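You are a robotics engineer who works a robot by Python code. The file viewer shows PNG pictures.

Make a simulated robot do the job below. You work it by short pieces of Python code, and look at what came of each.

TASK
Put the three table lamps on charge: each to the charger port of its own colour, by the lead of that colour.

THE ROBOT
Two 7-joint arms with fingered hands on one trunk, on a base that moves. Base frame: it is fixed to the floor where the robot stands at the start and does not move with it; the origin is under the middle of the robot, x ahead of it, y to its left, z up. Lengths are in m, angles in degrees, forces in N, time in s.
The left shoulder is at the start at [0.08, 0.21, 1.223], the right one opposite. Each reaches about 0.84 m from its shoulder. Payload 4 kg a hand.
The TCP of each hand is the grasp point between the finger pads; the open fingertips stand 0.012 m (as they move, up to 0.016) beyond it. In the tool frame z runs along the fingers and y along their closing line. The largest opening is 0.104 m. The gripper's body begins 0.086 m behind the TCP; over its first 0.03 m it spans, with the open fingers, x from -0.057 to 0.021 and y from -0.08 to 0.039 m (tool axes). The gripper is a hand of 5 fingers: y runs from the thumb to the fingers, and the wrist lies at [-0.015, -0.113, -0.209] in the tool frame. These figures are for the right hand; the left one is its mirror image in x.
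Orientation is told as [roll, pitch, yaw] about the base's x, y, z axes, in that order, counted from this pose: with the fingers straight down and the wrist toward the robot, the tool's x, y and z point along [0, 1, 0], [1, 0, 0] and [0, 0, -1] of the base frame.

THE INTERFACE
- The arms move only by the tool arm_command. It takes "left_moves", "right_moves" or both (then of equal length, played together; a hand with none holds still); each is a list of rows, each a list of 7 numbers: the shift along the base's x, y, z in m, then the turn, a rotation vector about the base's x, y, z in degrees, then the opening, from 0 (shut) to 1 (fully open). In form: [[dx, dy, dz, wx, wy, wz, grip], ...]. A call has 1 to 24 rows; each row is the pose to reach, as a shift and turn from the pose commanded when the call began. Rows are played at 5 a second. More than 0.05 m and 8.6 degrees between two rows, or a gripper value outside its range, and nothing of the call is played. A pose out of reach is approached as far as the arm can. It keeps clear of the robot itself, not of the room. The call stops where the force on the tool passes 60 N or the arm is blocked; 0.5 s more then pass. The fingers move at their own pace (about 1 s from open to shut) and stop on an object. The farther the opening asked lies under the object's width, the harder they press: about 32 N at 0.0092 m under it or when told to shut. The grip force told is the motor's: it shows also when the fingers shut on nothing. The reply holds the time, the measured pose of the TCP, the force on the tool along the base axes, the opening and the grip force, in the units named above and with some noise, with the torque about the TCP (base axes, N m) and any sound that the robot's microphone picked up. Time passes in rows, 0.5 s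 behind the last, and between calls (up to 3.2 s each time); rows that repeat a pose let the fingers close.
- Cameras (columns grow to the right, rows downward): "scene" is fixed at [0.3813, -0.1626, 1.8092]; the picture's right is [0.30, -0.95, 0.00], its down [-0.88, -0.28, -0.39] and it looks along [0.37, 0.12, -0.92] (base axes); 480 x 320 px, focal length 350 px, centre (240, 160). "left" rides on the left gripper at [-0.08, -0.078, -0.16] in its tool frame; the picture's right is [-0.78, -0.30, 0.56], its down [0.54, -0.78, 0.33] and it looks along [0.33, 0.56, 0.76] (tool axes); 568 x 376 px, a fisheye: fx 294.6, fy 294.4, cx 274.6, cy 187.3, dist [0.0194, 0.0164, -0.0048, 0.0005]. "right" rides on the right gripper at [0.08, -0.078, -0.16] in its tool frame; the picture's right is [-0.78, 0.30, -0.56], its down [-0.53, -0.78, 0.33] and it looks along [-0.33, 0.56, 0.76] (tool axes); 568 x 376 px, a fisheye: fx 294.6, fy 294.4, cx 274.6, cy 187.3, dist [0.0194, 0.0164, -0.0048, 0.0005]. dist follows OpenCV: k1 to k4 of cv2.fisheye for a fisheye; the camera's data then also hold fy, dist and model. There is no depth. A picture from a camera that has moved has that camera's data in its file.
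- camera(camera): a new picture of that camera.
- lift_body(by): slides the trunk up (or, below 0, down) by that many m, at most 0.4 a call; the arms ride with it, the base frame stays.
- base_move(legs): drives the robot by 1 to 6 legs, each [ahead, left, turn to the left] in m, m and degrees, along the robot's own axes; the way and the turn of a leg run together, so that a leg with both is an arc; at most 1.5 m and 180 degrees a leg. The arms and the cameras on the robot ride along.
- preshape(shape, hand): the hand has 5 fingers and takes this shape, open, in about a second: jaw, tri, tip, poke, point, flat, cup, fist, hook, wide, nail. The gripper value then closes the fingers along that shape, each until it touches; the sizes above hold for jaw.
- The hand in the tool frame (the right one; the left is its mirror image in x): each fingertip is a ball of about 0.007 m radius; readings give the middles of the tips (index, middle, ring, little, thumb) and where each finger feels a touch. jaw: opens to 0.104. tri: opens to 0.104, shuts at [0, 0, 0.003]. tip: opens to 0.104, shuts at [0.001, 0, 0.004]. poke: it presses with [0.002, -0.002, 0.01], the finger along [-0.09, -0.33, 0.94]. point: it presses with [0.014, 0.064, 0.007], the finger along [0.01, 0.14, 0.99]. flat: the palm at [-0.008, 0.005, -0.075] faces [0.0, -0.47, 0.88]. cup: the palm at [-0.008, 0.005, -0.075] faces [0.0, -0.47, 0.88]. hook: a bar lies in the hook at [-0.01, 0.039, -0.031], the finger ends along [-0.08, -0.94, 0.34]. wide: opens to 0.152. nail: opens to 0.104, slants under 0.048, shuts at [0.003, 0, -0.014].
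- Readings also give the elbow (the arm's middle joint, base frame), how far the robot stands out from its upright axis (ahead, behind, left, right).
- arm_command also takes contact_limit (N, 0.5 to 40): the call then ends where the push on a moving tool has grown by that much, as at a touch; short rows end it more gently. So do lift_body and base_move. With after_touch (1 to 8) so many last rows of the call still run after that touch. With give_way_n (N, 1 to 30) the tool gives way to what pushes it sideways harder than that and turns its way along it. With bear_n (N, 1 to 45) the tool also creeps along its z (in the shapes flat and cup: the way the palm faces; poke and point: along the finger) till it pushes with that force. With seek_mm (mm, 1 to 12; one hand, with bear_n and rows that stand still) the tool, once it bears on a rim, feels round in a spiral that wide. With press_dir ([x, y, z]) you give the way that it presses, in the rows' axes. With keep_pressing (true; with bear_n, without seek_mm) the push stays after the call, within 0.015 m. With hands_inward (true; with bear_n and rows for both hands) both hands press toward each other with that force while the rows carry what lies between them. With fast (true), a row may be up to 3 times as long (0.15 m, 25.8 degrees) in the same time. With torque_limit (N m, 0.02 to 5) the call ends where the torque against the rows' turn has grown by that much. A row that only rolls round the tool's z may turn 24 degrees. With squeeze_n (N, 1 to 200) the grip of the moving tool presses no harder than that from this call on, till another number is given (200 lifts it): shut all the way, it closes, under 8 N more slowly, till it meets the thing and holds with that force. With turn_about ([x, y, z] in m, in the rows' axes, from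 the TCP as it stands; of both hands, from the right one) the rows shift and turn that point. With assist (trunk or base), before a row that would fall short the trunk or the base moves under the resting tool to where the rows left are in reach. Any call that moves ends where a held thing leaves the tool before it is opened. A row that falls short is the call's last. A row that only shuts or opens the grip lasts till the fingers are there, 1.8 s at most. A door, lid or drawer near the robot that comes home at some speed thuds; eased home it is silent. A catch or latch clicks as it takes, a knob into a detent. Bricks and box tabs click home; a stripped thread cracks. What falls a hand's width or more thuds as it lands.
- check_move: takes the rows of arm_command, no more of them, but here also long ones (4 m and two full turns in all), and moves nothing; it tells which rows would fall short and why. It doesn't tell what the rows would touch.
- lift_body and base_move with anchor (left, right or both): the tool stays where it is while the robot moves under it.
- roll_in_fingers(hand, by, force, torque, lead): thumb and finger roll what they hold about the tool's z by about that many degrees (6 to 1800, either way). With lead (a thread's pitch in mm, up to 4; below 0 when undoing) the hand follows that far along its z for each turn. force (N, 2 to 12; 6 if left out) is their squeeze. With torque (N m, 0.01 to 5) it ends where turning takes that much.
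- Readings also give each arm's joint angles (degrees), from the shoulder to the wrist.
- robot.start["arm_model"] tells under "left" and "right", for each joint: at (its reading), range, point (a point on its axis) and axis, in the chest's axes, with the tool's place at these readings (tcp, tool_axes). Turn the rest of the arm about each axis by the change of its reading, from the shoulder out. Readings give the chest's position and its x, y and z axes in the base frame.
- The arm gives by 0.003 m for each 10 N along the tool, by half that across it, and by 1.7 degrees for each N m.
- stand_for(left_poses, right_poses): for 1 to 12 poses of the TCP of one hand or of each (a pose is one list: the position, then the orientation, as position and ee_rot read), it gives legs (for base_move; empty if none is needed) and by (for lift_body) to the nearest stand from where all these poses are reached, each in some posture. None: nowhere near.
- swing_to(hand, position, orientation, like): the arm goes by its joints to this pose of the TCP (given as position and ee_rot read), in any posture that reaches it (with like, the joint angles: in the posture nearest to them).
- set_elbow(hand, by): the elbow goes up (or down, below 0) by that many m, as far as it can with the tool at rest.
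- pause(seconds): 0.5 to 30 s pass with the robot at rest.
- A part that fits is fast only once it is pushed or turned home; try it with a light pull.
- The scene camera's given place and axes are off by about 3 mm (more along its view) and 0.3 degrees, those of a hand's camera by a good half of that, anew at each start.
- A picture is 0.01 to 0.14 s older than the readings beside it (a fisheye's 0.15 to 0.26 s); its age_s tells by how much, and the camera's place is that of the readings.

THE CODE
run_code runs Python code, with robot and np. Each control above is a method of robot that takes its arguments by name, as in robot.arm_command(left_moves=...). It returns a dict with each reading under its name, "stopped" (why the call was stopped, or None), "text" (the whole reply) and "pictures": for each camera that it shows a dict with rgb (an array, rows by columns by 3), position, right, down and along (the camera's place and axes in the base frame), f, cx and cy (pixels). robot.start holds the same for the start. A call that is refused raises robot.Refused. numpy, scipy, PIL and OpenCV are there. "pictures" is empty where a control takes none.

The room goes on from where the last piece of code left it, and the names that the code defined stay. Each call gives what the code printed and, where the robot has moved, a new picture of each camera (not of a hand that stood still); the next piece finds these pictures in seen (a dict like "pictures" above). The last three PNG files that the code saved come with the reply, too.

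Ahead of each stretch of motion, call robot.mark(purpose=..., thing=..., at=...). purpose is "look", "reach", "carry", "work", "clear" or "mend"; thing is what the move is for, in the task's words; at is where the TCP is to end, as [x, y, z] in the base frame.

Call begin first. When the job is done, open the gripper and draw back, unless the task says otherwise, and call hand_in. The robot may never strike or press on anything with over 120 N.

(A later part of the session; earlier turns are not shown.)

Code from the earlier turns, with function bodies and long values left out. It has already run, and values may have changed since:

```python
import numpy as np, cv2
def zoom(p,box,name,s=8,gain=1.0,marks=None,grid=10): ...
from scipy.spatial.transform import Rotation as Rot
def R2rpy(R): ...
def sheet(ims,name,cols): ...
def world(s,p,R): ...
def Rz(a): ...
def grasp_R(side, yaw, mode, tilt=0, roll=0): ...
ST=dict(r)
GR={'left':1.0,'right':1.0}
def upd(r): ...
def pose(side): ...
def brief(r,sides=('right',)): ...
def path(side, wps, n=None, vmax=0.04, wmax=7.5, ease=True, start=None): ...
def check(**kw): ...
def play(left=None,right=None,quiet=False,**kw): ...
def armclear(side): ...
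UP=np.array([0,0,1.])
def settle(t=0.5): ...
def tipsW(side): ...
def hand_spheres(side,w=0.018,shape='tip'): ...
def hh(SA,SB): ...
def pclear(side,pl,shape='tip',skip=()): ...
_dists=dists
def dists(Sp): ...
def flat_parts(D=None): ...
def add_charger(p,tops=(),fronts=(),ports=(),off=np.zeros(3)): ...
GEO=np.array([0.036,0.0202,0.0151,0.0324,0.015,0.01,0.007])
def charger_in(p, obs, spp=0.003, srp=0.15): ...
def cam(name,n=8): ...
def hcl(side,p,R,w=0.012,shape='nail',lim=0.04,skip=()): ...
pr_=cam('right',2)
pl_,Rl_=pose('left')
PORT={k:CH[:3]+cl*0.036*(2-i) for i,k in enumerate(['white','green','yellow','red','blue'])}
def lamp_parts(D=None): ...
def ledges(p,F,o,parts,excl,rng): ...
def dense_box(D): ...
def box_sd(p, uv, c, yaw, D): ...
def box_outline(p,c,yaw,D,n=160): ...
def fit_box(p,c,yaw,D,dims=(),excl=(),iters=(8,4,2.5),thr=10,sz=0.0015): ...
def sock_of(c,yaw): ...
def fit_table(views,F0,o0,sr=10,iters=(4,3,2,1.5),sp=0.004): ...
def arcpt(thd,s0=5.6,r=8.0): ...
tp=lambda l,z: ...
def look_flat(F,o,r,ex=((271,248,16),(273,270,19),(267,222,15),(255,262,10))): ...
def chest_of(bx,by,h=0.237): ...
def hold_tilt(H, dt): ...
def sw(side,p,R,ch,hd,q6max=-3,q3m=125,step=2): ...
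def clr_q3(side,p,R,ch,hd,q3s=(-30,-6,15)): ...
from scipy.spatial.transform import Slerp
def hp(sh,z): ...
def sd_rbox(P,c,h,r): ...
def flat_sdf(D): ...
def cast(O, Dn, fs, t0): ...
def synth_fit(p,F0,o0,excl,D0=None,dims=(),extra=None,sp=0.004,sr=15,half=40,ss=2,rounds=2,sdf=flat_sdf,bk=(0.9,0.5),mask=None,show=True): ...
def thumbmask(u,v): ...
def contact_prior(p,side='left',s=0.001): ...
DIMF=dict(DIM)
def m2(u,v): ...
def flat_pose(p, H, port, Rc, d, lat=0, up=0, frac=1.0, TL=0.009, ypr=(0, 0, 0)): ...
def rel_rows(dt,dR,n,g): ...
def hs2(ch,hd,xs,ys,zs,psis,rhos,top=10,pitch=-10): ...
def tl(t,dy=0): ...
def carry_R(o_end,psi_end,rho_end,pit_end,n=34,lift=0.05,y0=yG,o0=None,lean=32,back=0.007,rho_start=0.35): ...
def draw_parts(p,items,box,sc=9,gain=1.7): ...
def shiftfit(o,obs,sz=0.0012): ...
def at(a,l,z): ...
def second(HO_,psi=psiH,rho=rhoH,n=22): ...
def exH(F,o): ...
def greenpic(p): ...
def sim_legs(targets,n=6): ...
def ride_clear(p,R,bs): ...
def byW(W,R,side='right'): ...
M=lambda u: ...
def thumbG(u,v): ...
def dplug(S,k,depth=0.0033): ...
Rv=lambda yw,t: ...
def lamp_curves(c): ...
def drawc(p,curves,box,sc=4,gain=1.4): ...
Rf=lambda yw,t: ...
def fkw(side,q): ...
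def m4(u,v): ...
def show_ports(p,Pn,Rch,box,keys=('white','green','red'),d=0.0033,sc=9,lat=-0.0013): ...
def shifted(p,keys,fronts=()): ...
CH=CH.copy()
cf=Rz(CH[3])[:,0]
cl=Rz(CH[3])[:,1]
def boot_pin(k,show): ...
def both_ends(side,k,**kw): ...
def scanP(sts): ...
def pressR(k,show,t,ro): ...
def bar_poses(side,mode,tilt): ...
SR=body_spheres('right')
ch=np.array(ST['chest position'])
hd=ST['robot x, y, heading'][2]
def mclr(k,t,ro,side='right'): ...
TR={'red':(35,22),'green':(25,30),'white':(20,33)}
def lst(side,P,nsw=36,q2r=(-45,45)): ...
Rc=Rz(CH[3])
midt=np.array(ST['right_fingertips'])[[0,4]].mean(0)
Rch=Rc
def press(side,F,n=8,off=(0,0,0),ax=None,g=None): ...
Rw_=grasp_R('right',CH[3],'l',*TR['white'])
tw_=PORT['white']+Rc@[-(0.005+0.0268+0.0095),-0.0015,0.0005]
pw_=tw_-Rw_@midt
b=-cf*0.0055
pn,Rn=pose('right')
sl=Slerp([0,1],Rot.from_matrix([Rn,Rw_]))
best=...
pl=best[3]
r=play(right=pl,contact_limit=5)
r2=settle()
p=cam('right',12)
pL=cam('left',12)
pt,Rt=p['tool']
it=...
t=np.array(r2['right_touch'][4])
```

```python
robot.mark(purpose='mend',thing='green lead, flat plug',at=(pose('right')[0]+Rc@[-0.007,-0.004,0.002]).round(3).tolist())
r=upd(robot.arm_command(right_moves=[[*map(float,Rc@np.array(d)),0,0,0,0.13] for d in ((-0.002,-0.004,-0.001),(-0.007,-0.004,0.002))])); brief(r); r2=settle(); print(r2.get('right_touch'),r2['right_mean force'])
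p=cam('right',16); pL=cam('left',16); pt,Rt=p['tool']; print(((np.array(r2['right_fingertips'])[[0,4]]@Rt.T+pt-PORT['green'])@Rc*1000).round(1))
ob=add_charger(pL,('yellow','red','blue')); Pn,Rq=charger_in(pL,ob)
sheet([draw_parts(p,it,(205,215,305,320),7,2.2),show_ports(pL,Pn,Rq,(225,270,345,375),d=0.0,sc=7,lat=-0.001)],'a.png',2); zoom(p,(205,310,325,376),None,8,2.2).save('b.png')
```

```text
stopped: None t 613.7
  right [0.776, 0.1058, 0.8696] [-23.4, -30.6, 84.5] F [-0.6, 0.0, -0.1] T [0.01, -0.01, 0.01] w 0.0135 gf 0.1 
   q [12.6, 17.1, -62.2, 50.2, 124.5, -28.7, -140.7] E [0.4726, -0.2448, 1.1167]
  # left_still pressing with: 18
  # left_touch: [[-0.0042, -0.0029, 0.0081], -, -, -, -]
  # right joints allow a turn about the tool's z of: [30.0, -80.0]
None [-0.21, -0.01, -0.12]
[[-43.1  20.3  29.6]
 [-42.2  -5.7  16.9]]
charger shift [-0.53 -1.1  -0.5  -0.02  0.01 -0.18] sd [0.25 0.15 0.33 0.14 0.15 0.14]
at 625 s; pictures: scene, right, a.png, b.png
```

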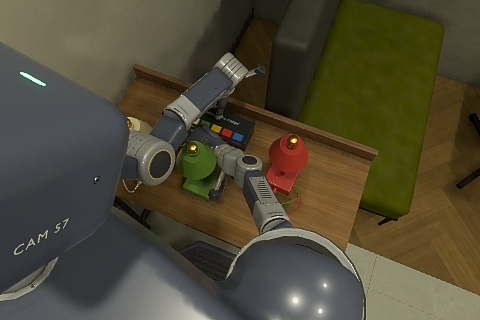

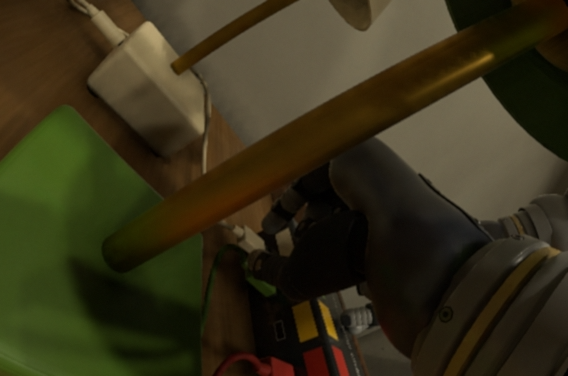

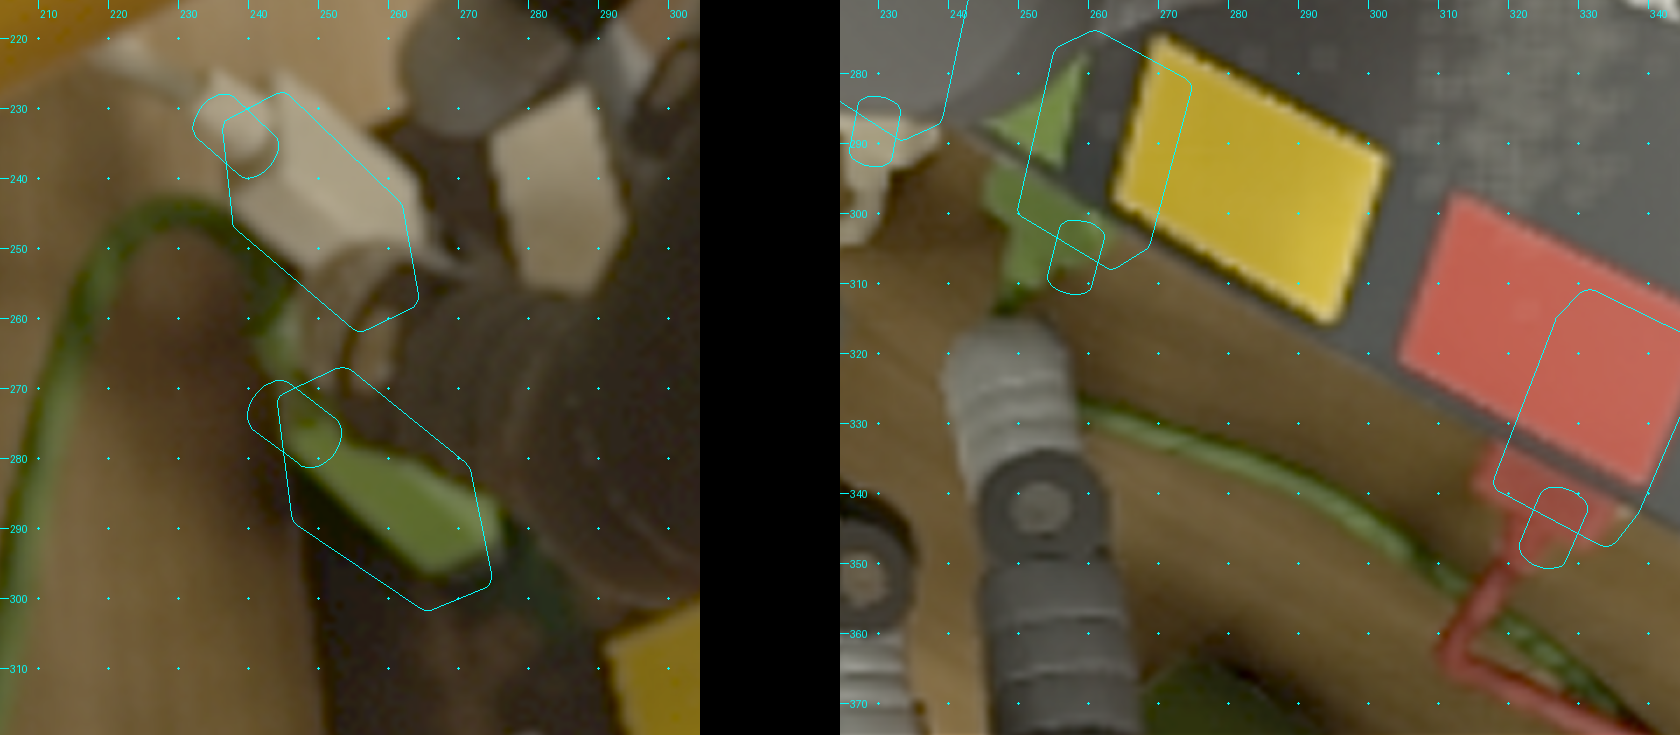

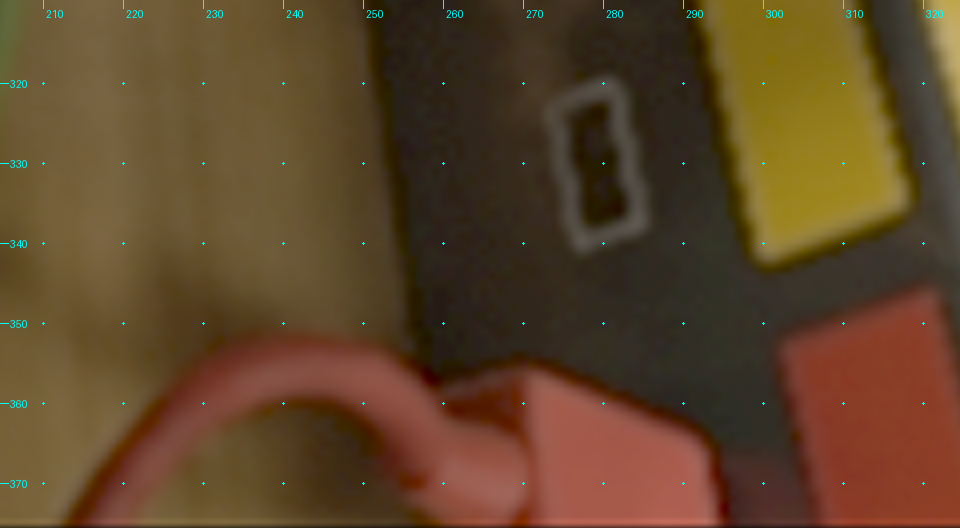

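```python
pn,Rn=pose('right'); mt=np.array(r2['right_fingertips'])[[0,4]].mean(0); off=pt-pn
tw_=PORT['white']+Rc@[-0.0435,0.0,0.0015]; pw_=tw_-Rw_@mt-off; sl=Slerp([0,1],Rot.from_matrix([Rn,Rw_]))
pl=path('right',[(pn*0.45+pw_*0.55+[0,0,0.011],sl(0.7).as_matrix(),0.13),(pw_+[0,-0.001,0.014],Rw_,0.13),(pw_,Rw_,0.13)],n=7); pclear('right',pl)
robot.mark(purpose='reach',thing='white lead, flat plug (to press it home)',at=pw_.round(3).tolist())
r=play(right=pl,contact_limit=3.5); armclear('right'); r2=settle()
p=cam('right',12); pL=cam('left',12); pt,Rt=p['tool']; print(((np.array(r2['right_fingertips'])[[0,4]]@Rt.T+pt-PORT['white'])@Rc*1000).round(1),r2.get('right_touch'))
sheet([draw_parts(p,it,(210,190,310,310),6,2.1),zoom(pL,(180,255,300,376),None,6,1.7)],'a.png',2)
```

```text
right 7 13:green 13:green 12:green 13:green 17:green 13:table 8:table
stopped: None t 627.1
  right [0.775, 0.1341, 0.8487] [-20.3, -33.4, 85.0] F [-0.4, -0.2, 1.3] T [-0.03, 0.03, -0.03] w 0.0135 gf 0.1 
   q [-5.7, 22.1, -50.3, 35.5, 139.5, -34.5, -150.8] E [0.5042, -0.2207, 1.1254]
  # left_still pressing with: 18
  # left_touch: [[-0.0042, -0.003, 0.007], -, -, -, -]
  # right joints allow a turn about the tool's z of: [30.0, -80.0]
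right arm {'green': 33, 'green_base': 59, 'red': 31, 'red_base': 66}
right hand {'white_base': 42, 'green': 25, 'green_base': 15, 'red': 38, 'charger': 28, 'table': 7}
[[-45.8  12.    9.1]
 [-44.7 -11.9  -5.3]] None
at 636 s; pictures: scene, right, a.png
```

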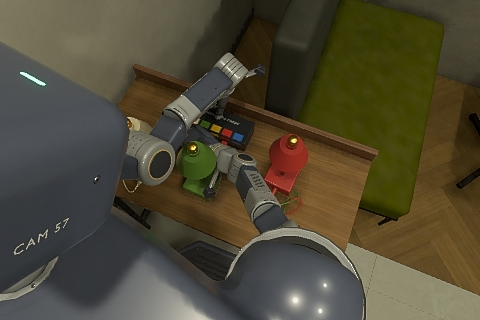

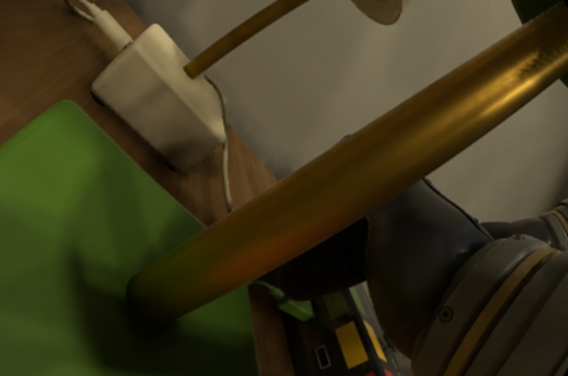

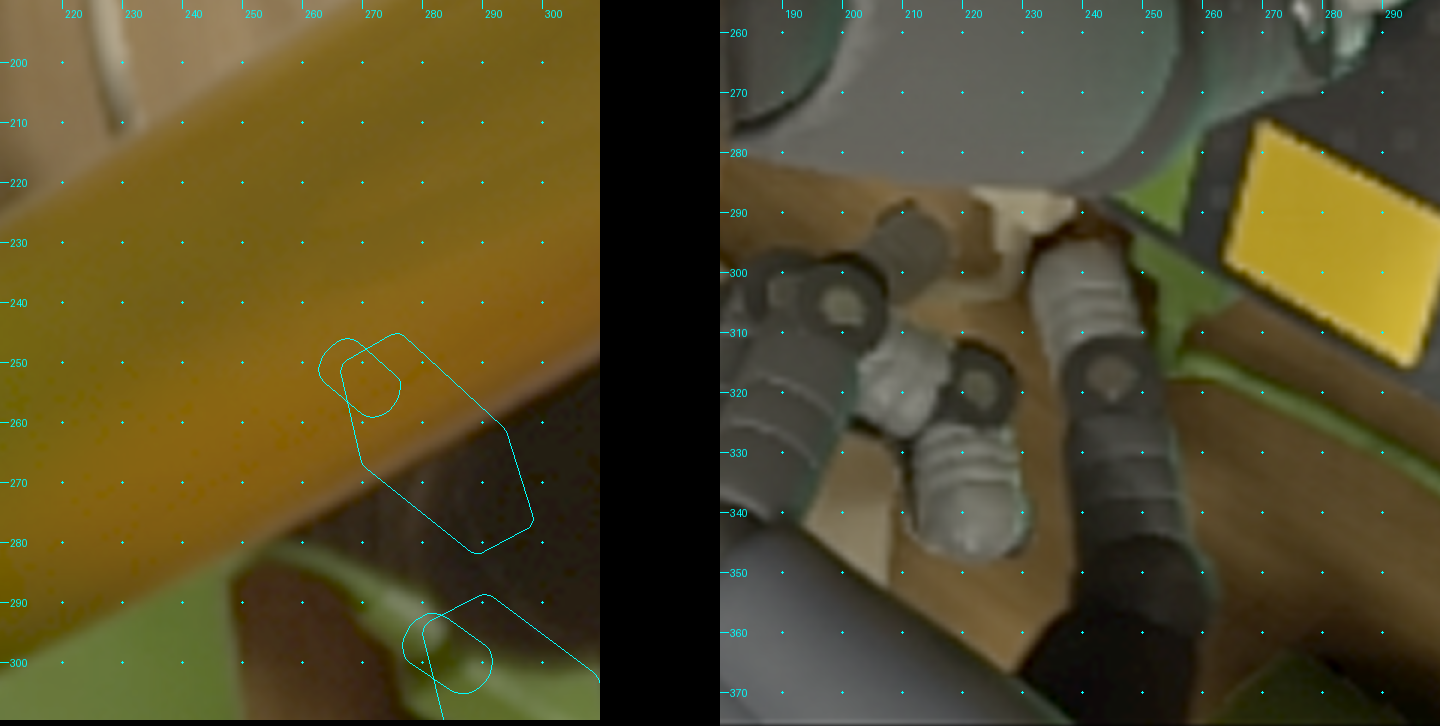

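```python
robot.mark(purpose='work',thing='white lead, flat plug (press home)',at=(pose('right')[0]+cf*0.011).round(3).tolist()); pL0=pL
d=Rc@[0.0035,-0.0007,-0.001]
r=upd(robot.arm_command(right_moves=[[*map(float,d*0.7),0,0,0,0.08],[*map(float,d),0,0,0,0],[*map(float,d),0,0,0,0],[*map(float,d),0,0,0,0]],squeeze_n=10)); GR['right']=0; print((np.array(r['right_force'])@Rc).round(1),r['right_width'],r['right_grip_force'],r.get('right_touch'))
r2=settle(); pL1=cam('left',12); print((np.array(r2['right_mean force'])@Rc).round(1),r2['right_width'],((tipsW('right')[[0,4]]-PORT['white'])@Rc*1000).round(1))
sheet([zoom(pL0,(180,255,300,376),None,6,1.7),zoom(pL1,(180,255,300,376),None,6,1.7)],'a.png',2)
```

```text
[-2.2 -0.   0.2] 0.0 9.4 [[0.0019, 0.0013, 0.0063], None, None, None, [0.0007, -0.0038, 0.006]]
[-2.2 -0.5 -0. ] 0.0 [[-44.    5.8   1. ]
 [-44.2  -6.   -6.4]]
at 642 s; pictures: scene, right, a.png
```

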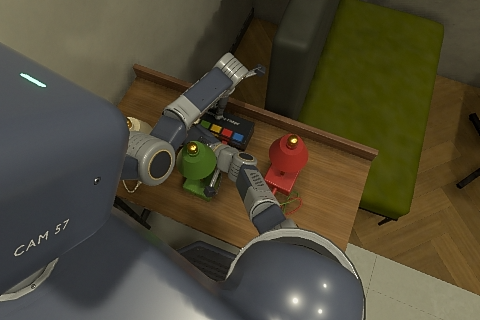

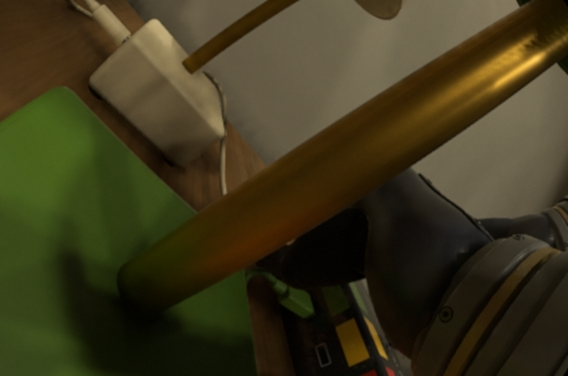

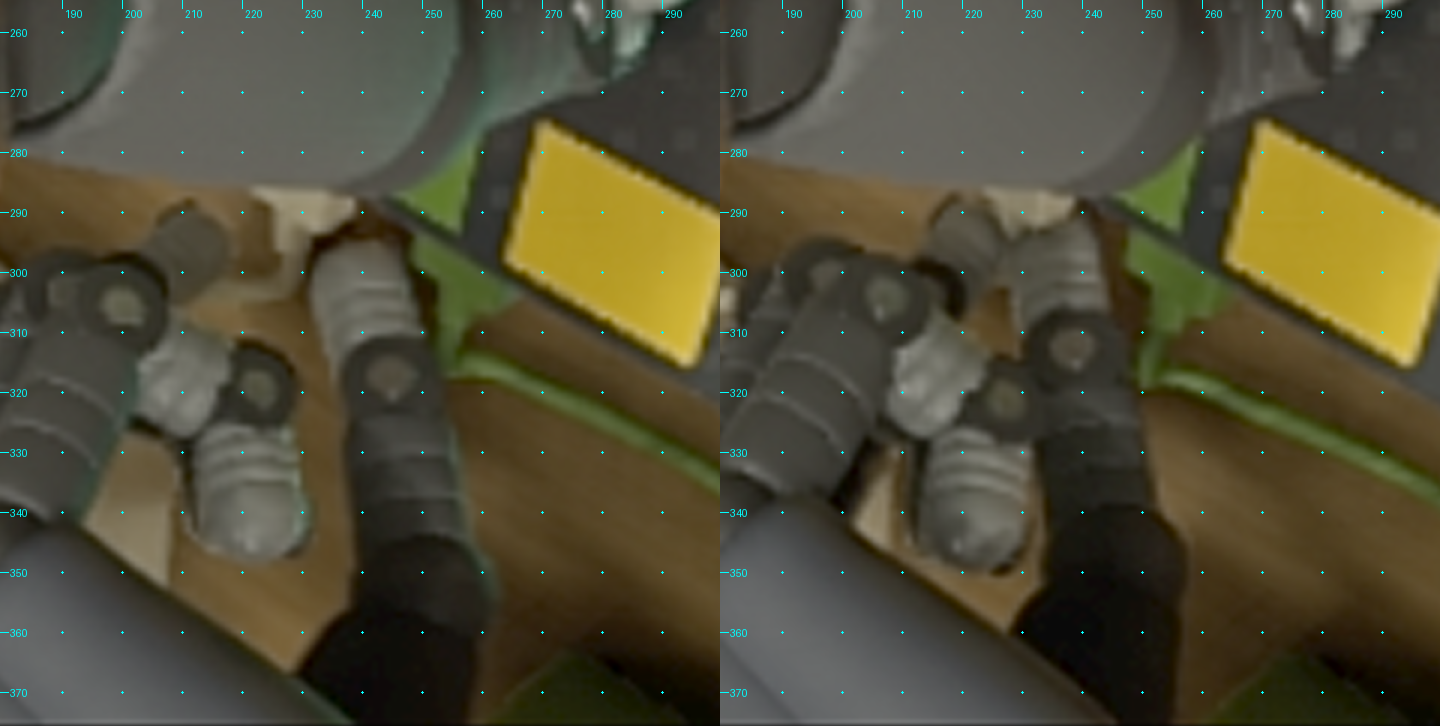

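```python
r=press('right',16,10,(0,-0.0005,0.0018))
pL=cam('left',12); print(((tipsW('right')[[0,4]]-PORT['white'])@Rc*1000).round(1)); armclear('right'); sheet([zoom(pL1,(180,255,300,376),None,6,1.7),zoom(pL,(180,255,300,376),None,6,1.7)],'a.png',2)
```

```text
heard None stop None went [10.7  0.8  0.4] F [-12.6   1.3  -0.2] w 0.0 [[0.0003, 0.0046, 0.0101], None, None, None, [0.0016, -0.0049, 0.0069]] | other F [1.9, 1.8, 16.9]
[[-34.9   6.4  -0.1]
 [-35.4  -4.3  -5.3]]
right arm {'green': 41, 'green_base': 58, 'red': 25, 'red_base': 59, 'table': 79}
right hand {'green': 20, 'green_base': 23, 'red': 30, 'charger': 15, 'table': 6}
at 650 s; pictures: scene, right, a.png
```

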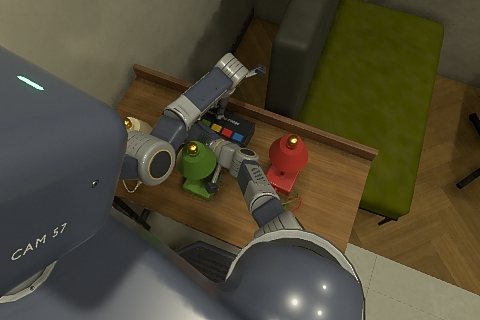

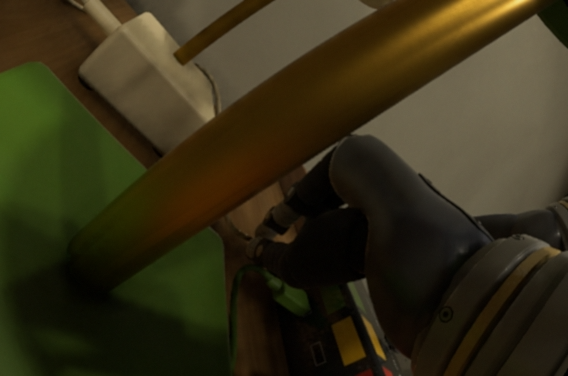

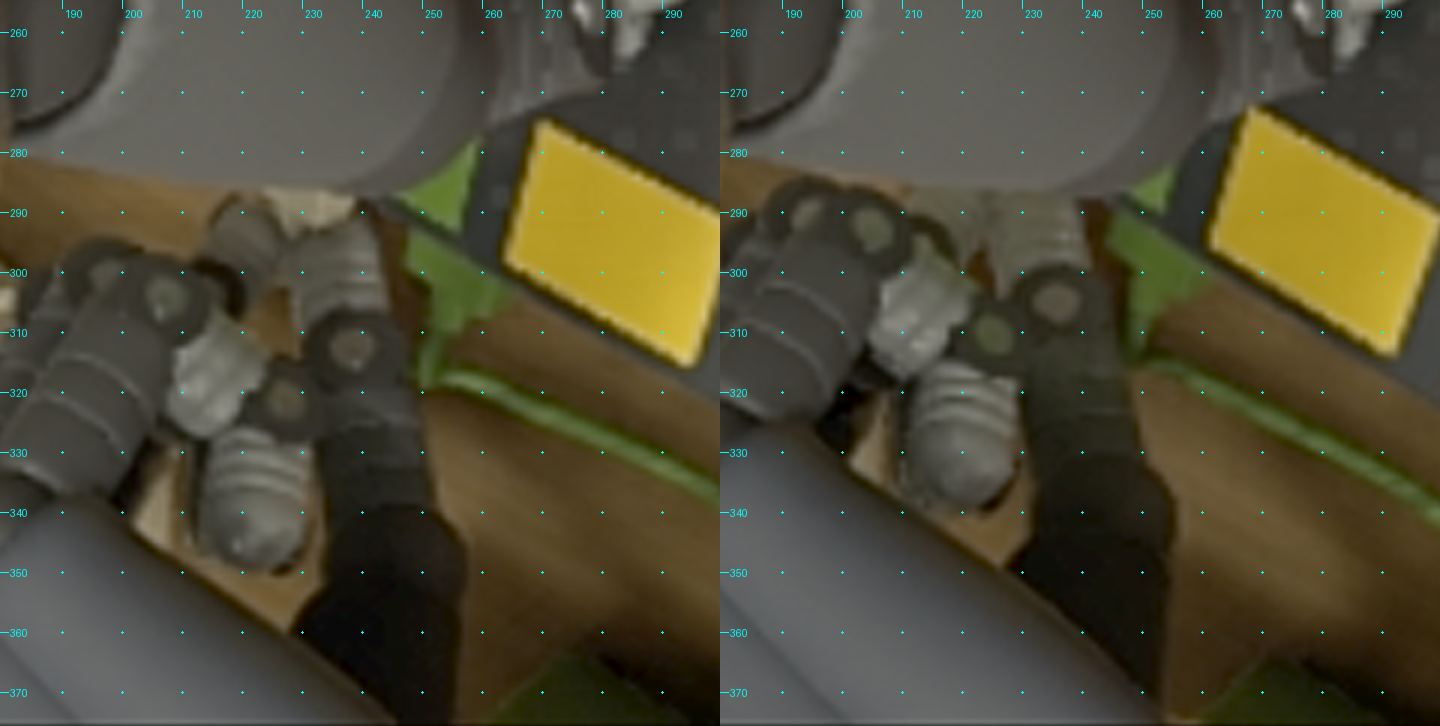

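```python
import inspect
pL=cam('left'); pR=cam('right'); pS=cam('scene')
from PIL import Image
Image.fromarray(pL['rgb']).resize((1136,752),Image.LANCZOS).save('a.png')
Image.fromarray(pR['rgb']).resize((1136,752),Image.LANCZOS).save('b.png')
Image.fromarray(pS['rgb']).resize((1440,960),Image.LANCZOS).save('c.png')
print({k:ST[k] for k in ST if k.startswith(('left_force','right_force','left_pos','right_pos'))})
```

```text
{'left_position': [0.8752, 0.0598, 0.8861], 'left_force': [1.9, 1.8, 16.9], 'right_position': [0.7898, 0.1329, 0.847], 'right_force': [-12.4, 2.5, -0.2]}
at 660 s; pictures: a.png, b.png, c.png
```

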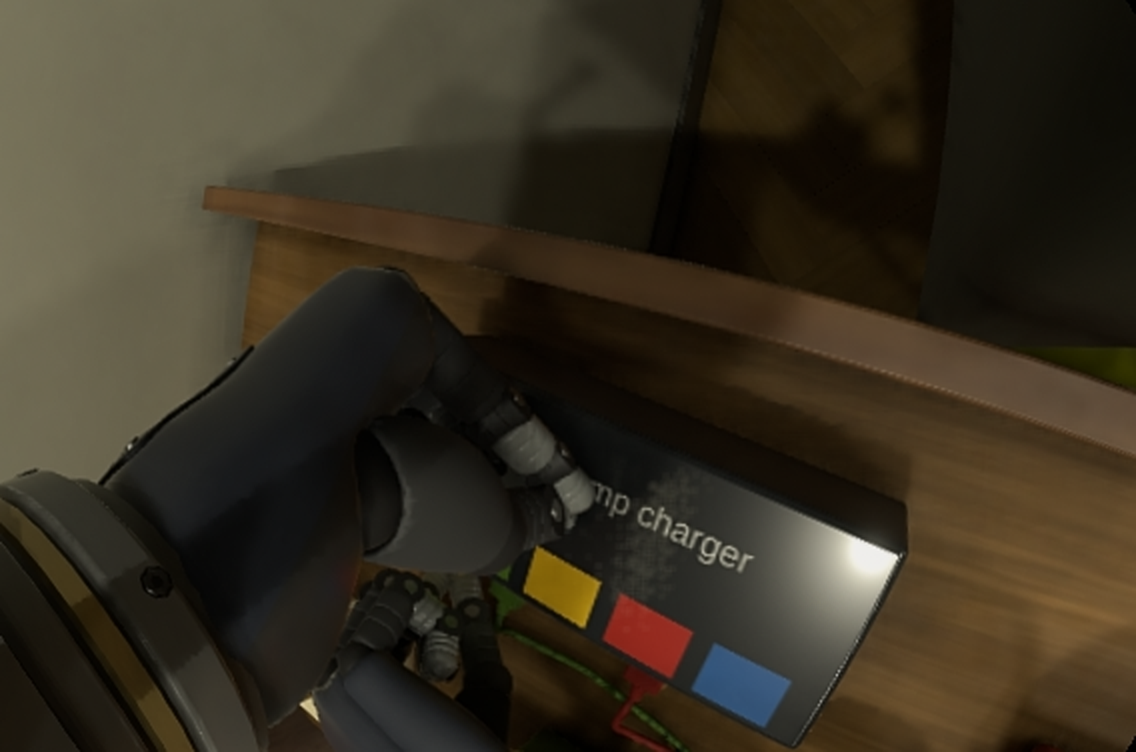

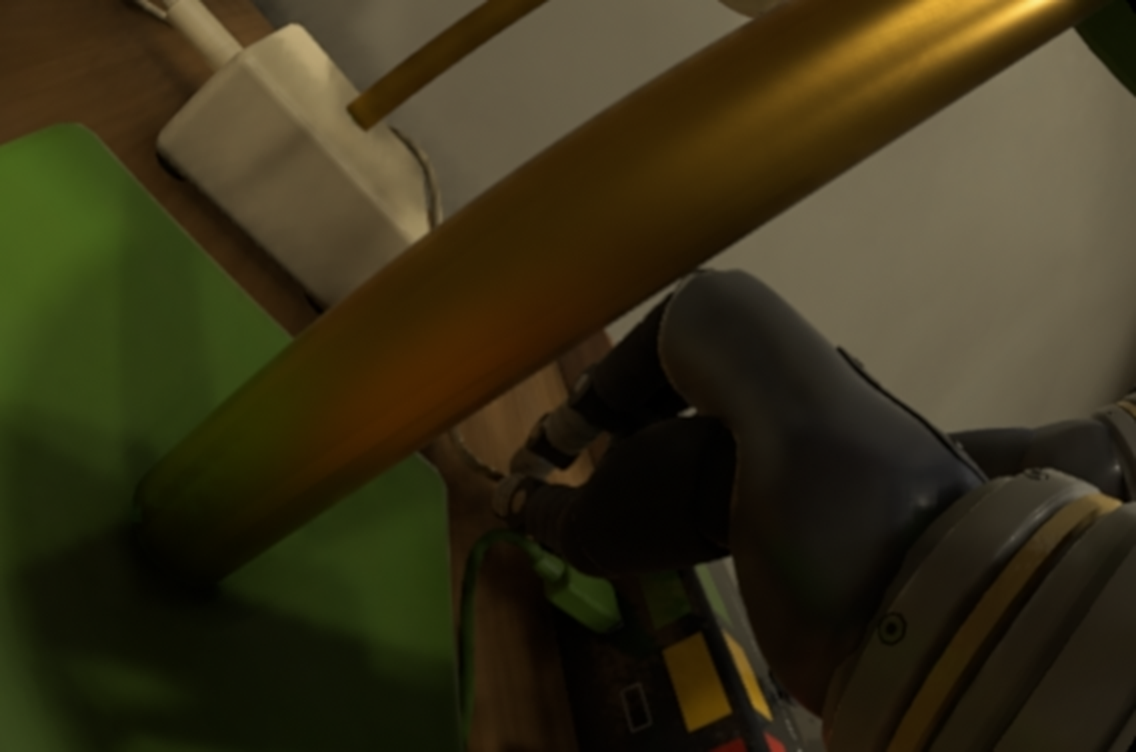

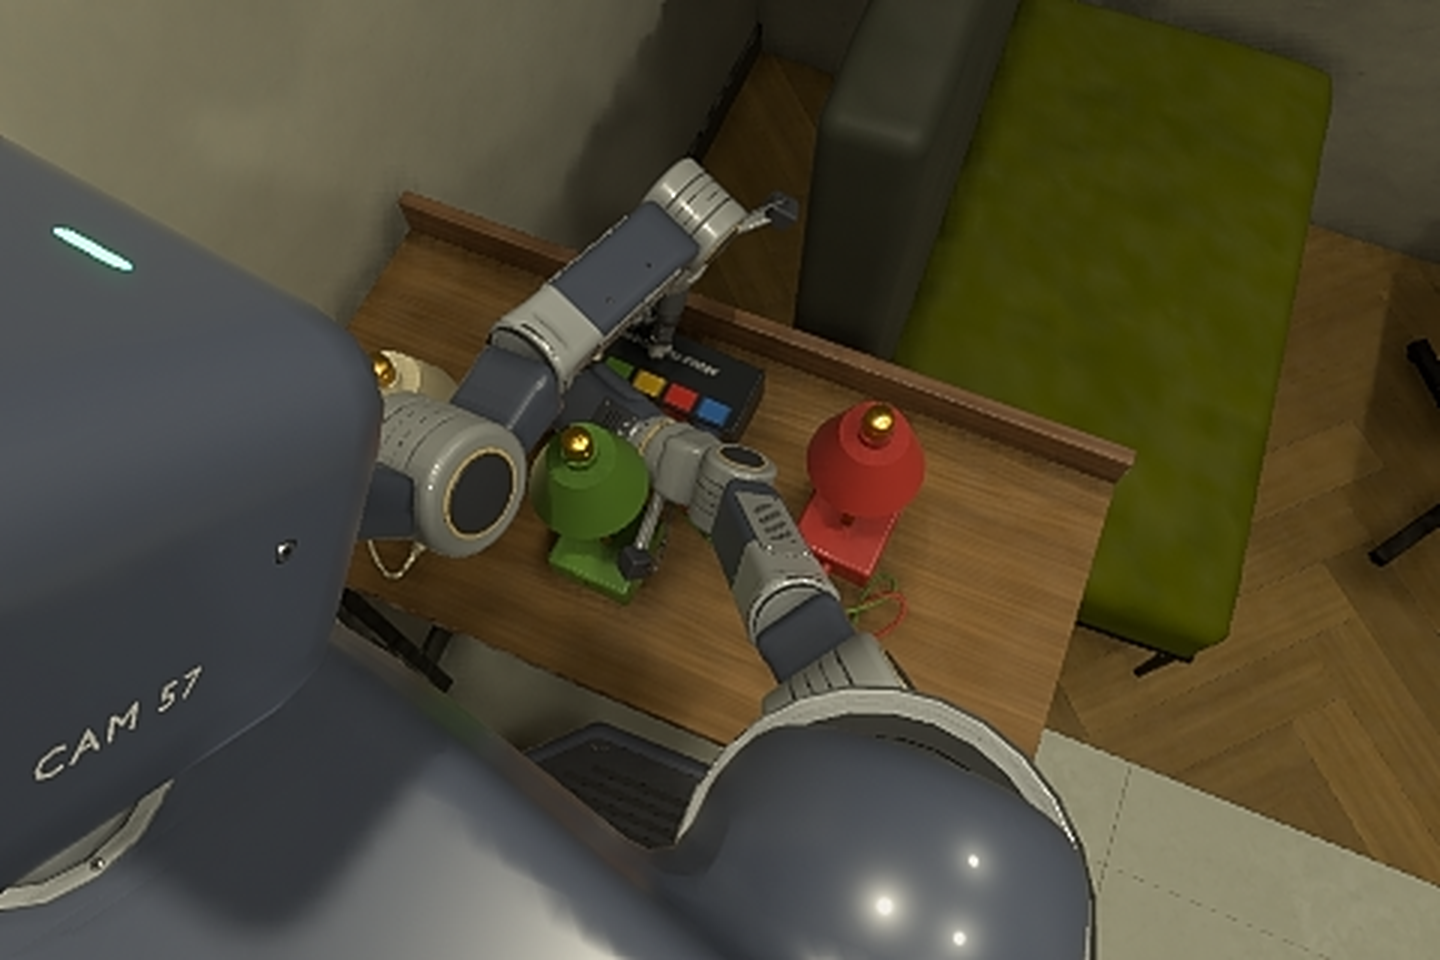

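```python
ob=add_charger(pL,('yellow','red','blue'))
Pn,Rn=charger_in(pL,ob,spp=0.005)
print({k:((Pn[k]-PORT[k])@Rch*1000).round(1) for k in Pn}, R2rpy(Rn) if False else Rot.from_matrix(Rn).as_rotvec(degrees=True))
print(((tipsW('right')[[0,4]]-Pn['white'])@Rn*1000).round(1))
print(((tipsW('left')[[0,4]]-Pn['white'])@Rn*1000).round(1))
print(DIMF, GEO)
zoom(pL,(170,260,370,376),'a.png',s=7,gain=1.6)
zoom(pR,(210,190,370,350),'b.png',s=6,gain=1.8)
```

```text
charger shift [ 1.76  0.45  0.6  -0.07  0.01 -2.35] sd [0.25 0.16 0.35 0.15 0.15 0.15]
{'white': array([4.7, 0.6, 0.5]), 'green': array([3.2, 0.6, 0.6]), 'yellow': array([1.7, 0.6, 0.6]), 'red': array([0.2, 0.6, 0.6]), 'blue': array([-1.2,  0.7,  0.7])} [-0.0689  0.0114 -7.6678]
[[-39.8   4.2  -0.6]
 [-39.8  -6.4  -5.8]]
[[ 55.8 -70.2  41.7]
 [ 46.3 -64.9  40.9]]
{'W': 0.0165, 'T': 0.0093, 'L': 0.0268, 'r': 0.0014, 'TL': 0.009, 'tw': 0.0124, 'tt': 0.0041, 'tr': 0.0014} [0.036  0.02   0.015  0.0322 0.0143 0.0105 0.0069]
at 660 s; pictures: a.png, b.png
```

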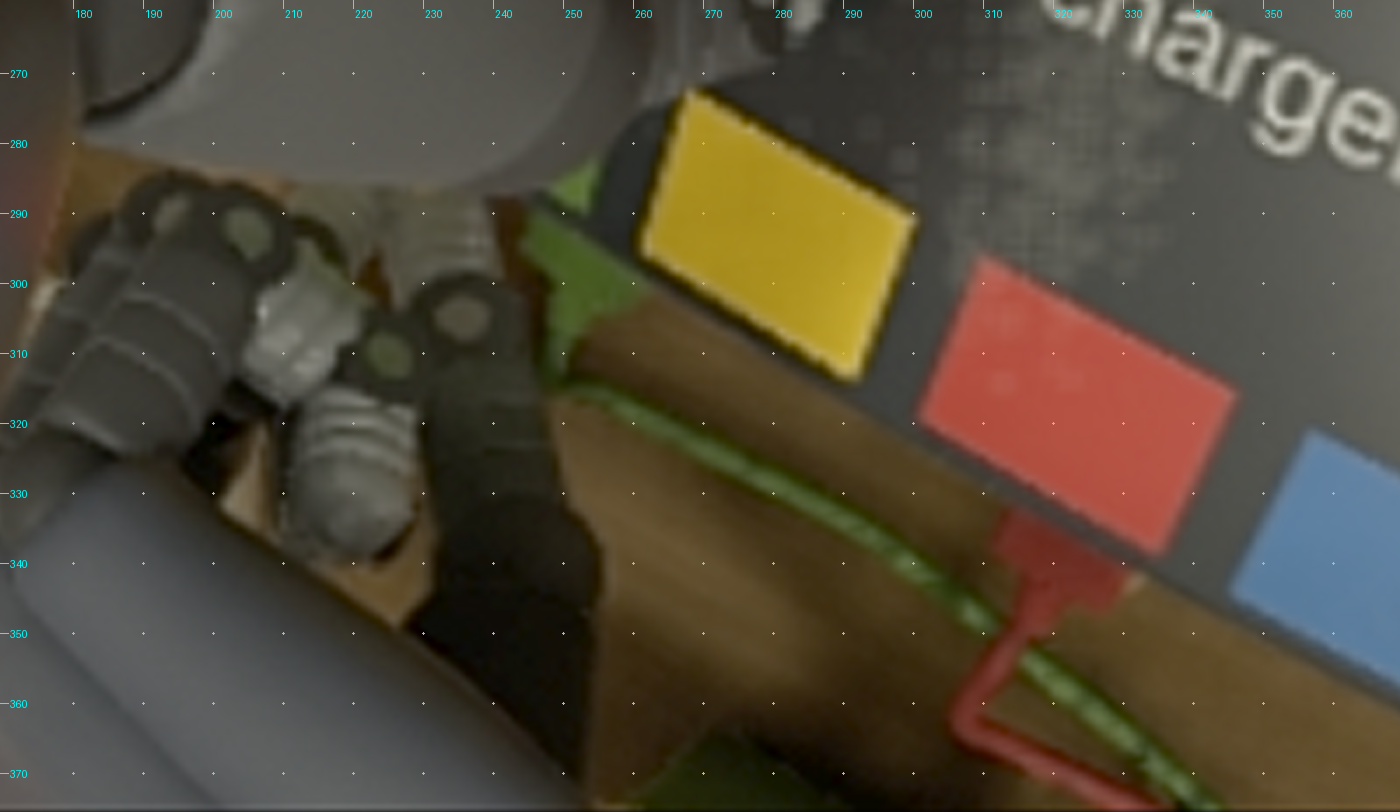

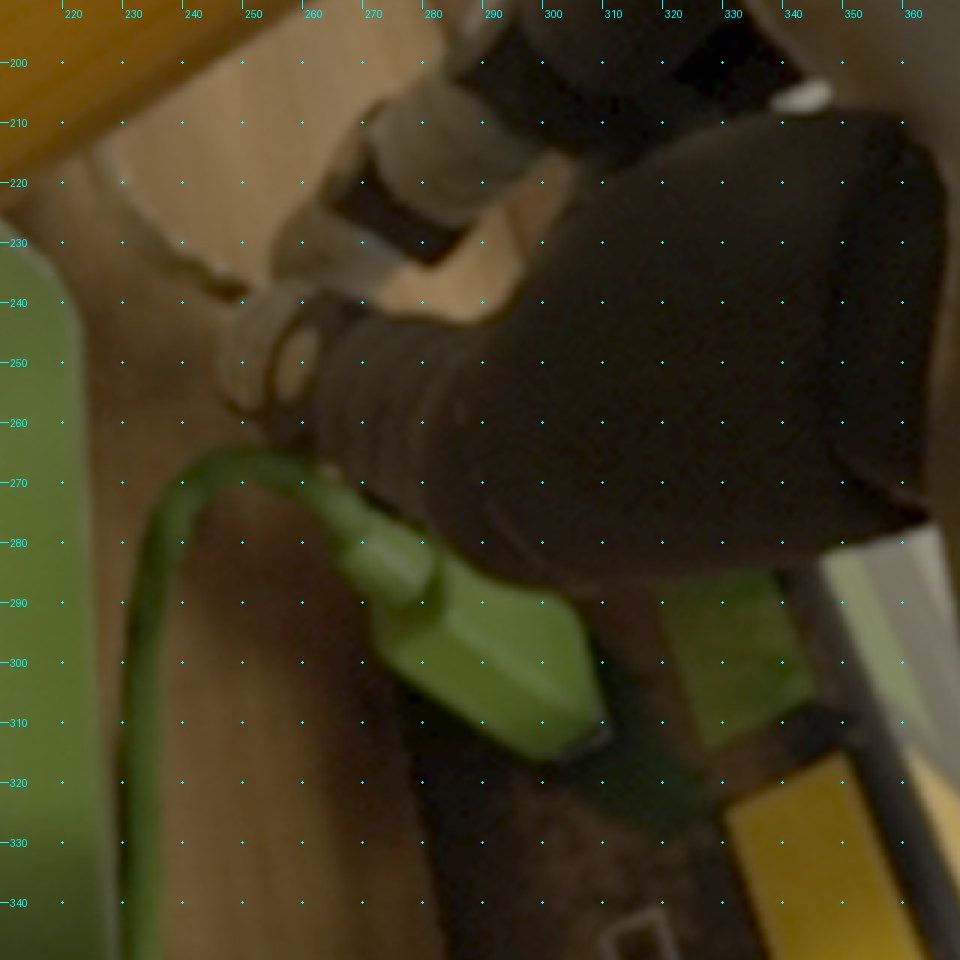

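```python
p0=robot.start['pictures']['scene']
zoom(p0,(170,85,280,160),'a.png',s=11,gain=1.6)
```

```text
at 660 s; pictures: a.png
```

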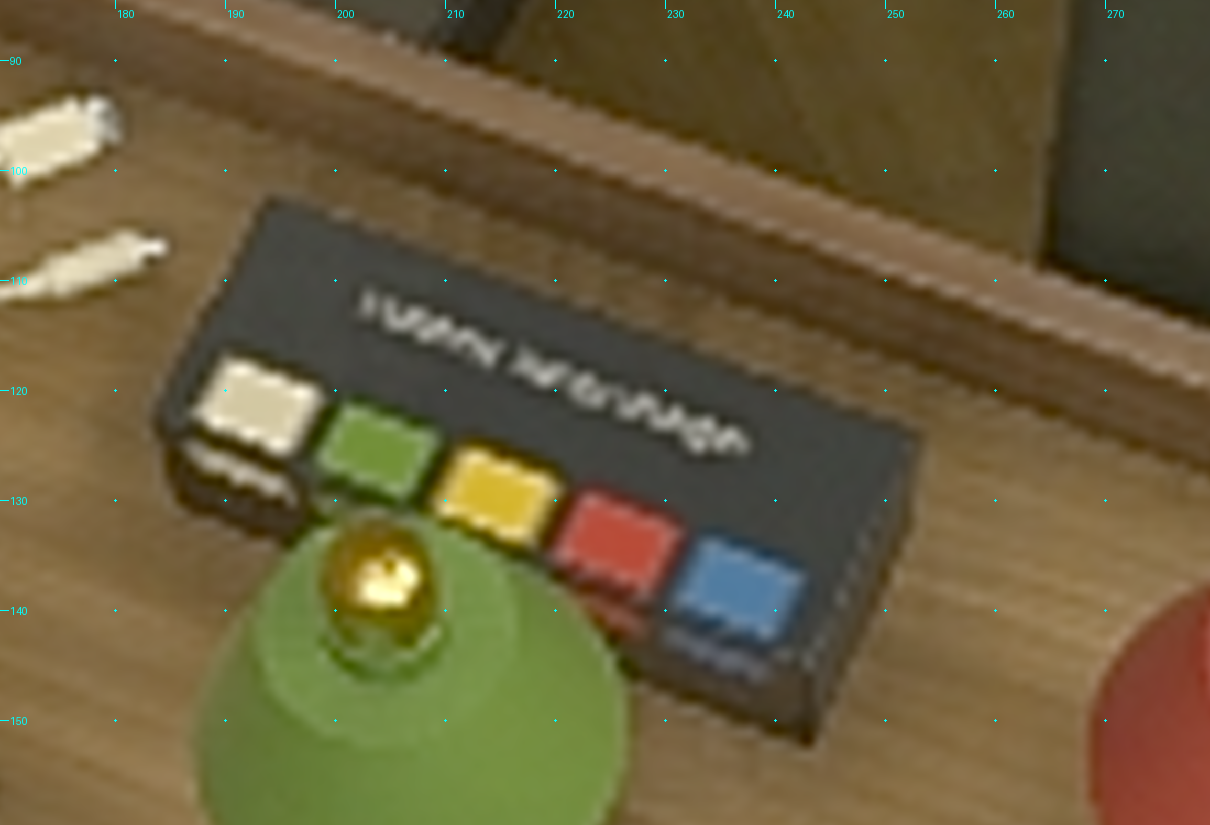

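```python
CH_old=CH.copy(); PORT_old=dict(PORT)
CH=CH.copy(); CH[:2]=Pn['yellow'][:2]; CH[3]=-7.67
Rc=Rch=Rz(CH[3]); cf=Rc[:,0]; cl=Rc[:,1]
for k in PORT: PORT[k]=np.r_[Pn[k][:2],0.8448]
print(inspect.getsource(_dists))
ch=np.array(ST['chest position']); hd=-3.5
pl_,Rl_=pose('left'); pr_,Rr_=pose('right')
SR=world(hand_spheres('right',0.012,'tip'),pr_,Rr_)
for d in (0,0.03,0.045,0.055,0.065):
    p=pl_+cl*d
    print(d,p.round(3),sw('left',p,Rl_,ch,hd),'| hh',int(hh(world(hand_spheres('left',0.012,'tip'),p,Rl_),SR)[0]*1000),hcl('left',p,Rl_,shape='tip'))
print(ST['left_joint angles'],ST['left_elbow']); armclear('left'); armclear('right')
```

```text
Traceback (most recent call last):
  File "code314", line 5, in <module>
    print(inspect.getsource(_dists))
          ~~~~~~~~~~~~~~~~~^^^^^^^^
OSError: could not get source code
at 660 s; pictures: none, as the robot has not moved
```

```python
ch=np.array(ST['chest position']); hd=-3.5
pl_,Rl_=pose('left'); pr_,Rr_=pose('right')
SR=world(hand_spheres('right',0.012,'tip'),pr_,Rr_)
for d in (0,0.03,0.045,0.055,0.065):
    p=pl_+cl*d
    print(d,p.round(3),sw('left',p,Rl_,ch,hd),'| hh',int(hh(world(hand_spheres('left',0.012,'tip'),p,Rl_),SR)[0]*1000),hcl('left',p,Rl_,shape='tip'))
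print(ST['left_joint angles'],ST['left_elbow']); armclear('left'); armclear('right')
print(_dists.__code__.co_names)
```

```text
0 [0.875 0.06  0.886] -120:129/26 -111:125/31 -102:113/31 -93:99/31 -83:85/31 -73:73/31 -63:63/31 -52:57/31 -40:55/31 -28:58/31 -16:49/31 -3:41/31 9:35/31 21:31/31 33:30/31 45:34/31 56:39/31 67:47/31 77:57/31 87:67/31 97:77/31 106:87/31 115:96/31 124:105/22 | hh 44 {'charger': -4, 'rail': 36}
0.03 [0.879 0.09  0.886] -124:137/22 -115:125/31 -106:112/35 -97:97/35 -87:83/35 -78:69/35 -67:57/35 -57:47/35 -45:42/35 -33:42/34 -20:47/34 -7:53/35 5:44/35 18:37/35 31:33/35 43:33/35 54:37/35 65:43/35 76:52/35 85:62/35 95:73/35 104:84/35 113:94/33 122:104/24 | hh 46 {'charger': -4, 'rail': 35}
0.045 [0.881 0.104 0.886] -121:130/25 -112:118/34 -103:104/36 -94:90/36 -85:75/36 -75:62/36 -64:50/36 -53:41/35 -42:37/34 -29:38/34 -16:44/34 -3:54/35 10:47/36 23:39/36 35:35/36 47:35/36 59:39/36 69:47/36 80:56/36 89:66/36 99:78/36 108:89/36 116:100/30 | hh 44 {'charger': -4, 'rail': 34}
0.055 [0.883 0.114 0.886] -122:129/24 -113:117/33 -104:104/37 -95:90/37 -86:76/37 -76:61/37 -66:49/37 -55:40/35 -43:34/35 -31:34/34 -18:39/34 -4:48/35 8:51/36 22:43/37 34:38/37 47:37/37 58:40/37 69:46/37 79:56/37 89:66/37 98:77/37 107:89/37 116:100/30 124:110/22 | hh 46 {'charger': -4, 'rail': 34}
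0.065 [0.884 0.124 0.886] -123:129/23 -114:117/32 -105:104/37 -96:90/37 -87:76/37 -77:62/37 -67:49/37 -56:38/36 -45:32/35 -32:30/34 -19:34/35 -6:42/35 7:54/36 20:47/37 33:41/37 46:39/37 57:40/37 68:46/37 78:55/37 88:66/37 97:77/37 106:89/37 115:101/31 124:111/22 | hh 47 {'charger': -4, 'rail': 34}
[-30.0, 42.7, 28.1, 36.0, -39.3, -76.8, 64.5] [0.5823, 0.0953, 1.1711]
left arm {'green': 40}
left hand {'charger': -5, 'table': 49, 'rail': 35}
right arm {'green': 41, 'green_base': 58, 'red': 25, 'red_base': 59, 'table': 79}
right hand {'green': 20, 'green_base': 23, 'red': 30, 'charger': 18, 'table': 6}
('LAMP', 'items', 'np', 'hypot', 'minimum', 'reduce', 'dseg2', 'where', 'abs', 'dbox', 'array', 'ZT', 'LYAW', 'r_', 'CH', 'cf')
at 660 s; pictures: none, as the robot has not moved
```

```python
robot.mark(purpose='work',thing='white lead: flat plug into the white charger port (left hand steadies the charger)',at=[*map(float,pl_+cl*0.055)])
Lr=[];Rr=[]
for i,(dz,dl) in enumerate([(0,0),(0.003,0),(0.009,0.002),(0.013,0.012),(0.014,0.028),(0.013,0.043),(0.011,0.052),(0.008,0.055),(0.0065,0.055)]):
    Lr.append([*map(float,cl*dl-cf*0.002*min(1,i/3)+UP*dz),0,0,0,GR['left']])
    Rr.append([*map(float,-cf*0.003*min(1,(i+1)/2)+UP*0.0022*min(1,max(0,(i-1)/3))+cl*0.0006*min(1,i/4)),0,0,0,GR['right']])
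r=upd(robot.arm_command(left_moves=Lr,right_moves=Rr)); brief(r,('left','right'))
print(((tipsW('right')[[0,4]]-PORT['white'])@Rch*1000).round(1))
print(((tipsW('left')[[0,4]]-PORT['white'])@Rch*1000).round(1))
```

```text
stopped: None t 661.9
  left [0.8758, 0.1122, 0.8855] [11.0, 20.1, 47.7] F [-0.8, -2.5, 7.8] T [-0.07, 0.01, -0.01] w 0.0001 gf 15.4 
   q [-26.0, 38.8, 28.8, 42.7, -37.7, -77.3, 56.8] E [0.5744, 0.1166, 1.1617]
  right [0.7922, 0.1316, 0.851] [-20.3, -33.3, 85.1] F [-4.9, 1.4, 0.1] T [0.03, 0.03, 0.01] w 0.0 gf 4.9 
   q [-10.7, 23.9, -41.0, 31.5, 134.2, -37.3, -149.1] E [0.5103, -0.209, 1.1256]
  # left_touch: [[-0.0029, -0.0028, 0.0066], -, -, -, -]
  # right_touch: [-, -, -, -, [0.0011, -0.004, 0.0069]]
  # left joints allow a turn about the tool's z of: [110.0, -30.0]
  # right joints allow a turn about the tool's z of: [40.0, -100.0]
[[-36.3   0.4   4. ]
 [-38.1  -6.5   0.1]]
[[ 49.5 -16.9  40.6]
 [ 39.9 -12.8  41. ]]
at 662 s; pictures: scene, left
```

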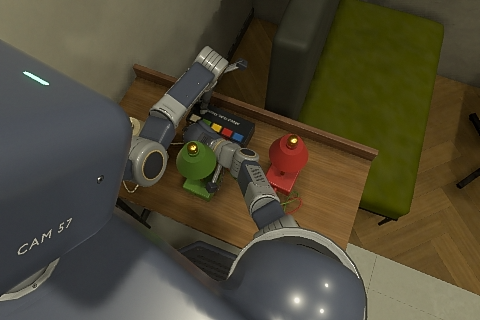

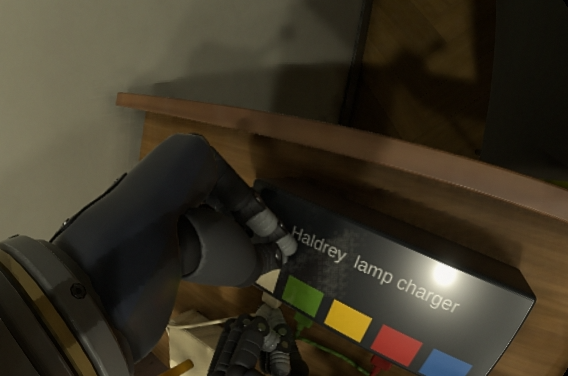

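```python
pL=cam('left'); pR=cam('right')
ob=add_charger(pL,('green','yellow','red'))
Pn,Rn=charger_in(pL,ob,spp=0.005)
print({k:((Pn[k]-PORT[k])@Rch*1000).round(1) for k in Pn})
zoom(pL,(200,260,350,376),'a.png',s=8,gain=1.6)
zoom(pR,(200,180,360,330),'b.png',s=7,gain=1.9)
print(ST['right_fingertips'])
```

```text
charger shift [ 2.4   0.18  0.2  -0.03  0.02 -0.51] sd [0.23 0.13 0.32 0.14 0.15 0.14]
{'white': array([3. , 0.5, 0.2]), 'green': array([2.7, 0.5, 0.2]), 'yellow': array([2.4, 0.5, 0.2]), 'red': array([2. , 0.5, 0.2]), 'blue': array([1.7, 0.5, 0.2])}
[[0.002, 0.0026, 0.0039], [-0.0091, -0.0031, -0.0525], [-0.0254, -0.0064, -0.0608], [-0.0362, -0.0072, -0.0669], [0.0038, -0.0053, 0.0027]]
at 669 s; pictures: a.png, b.png
```

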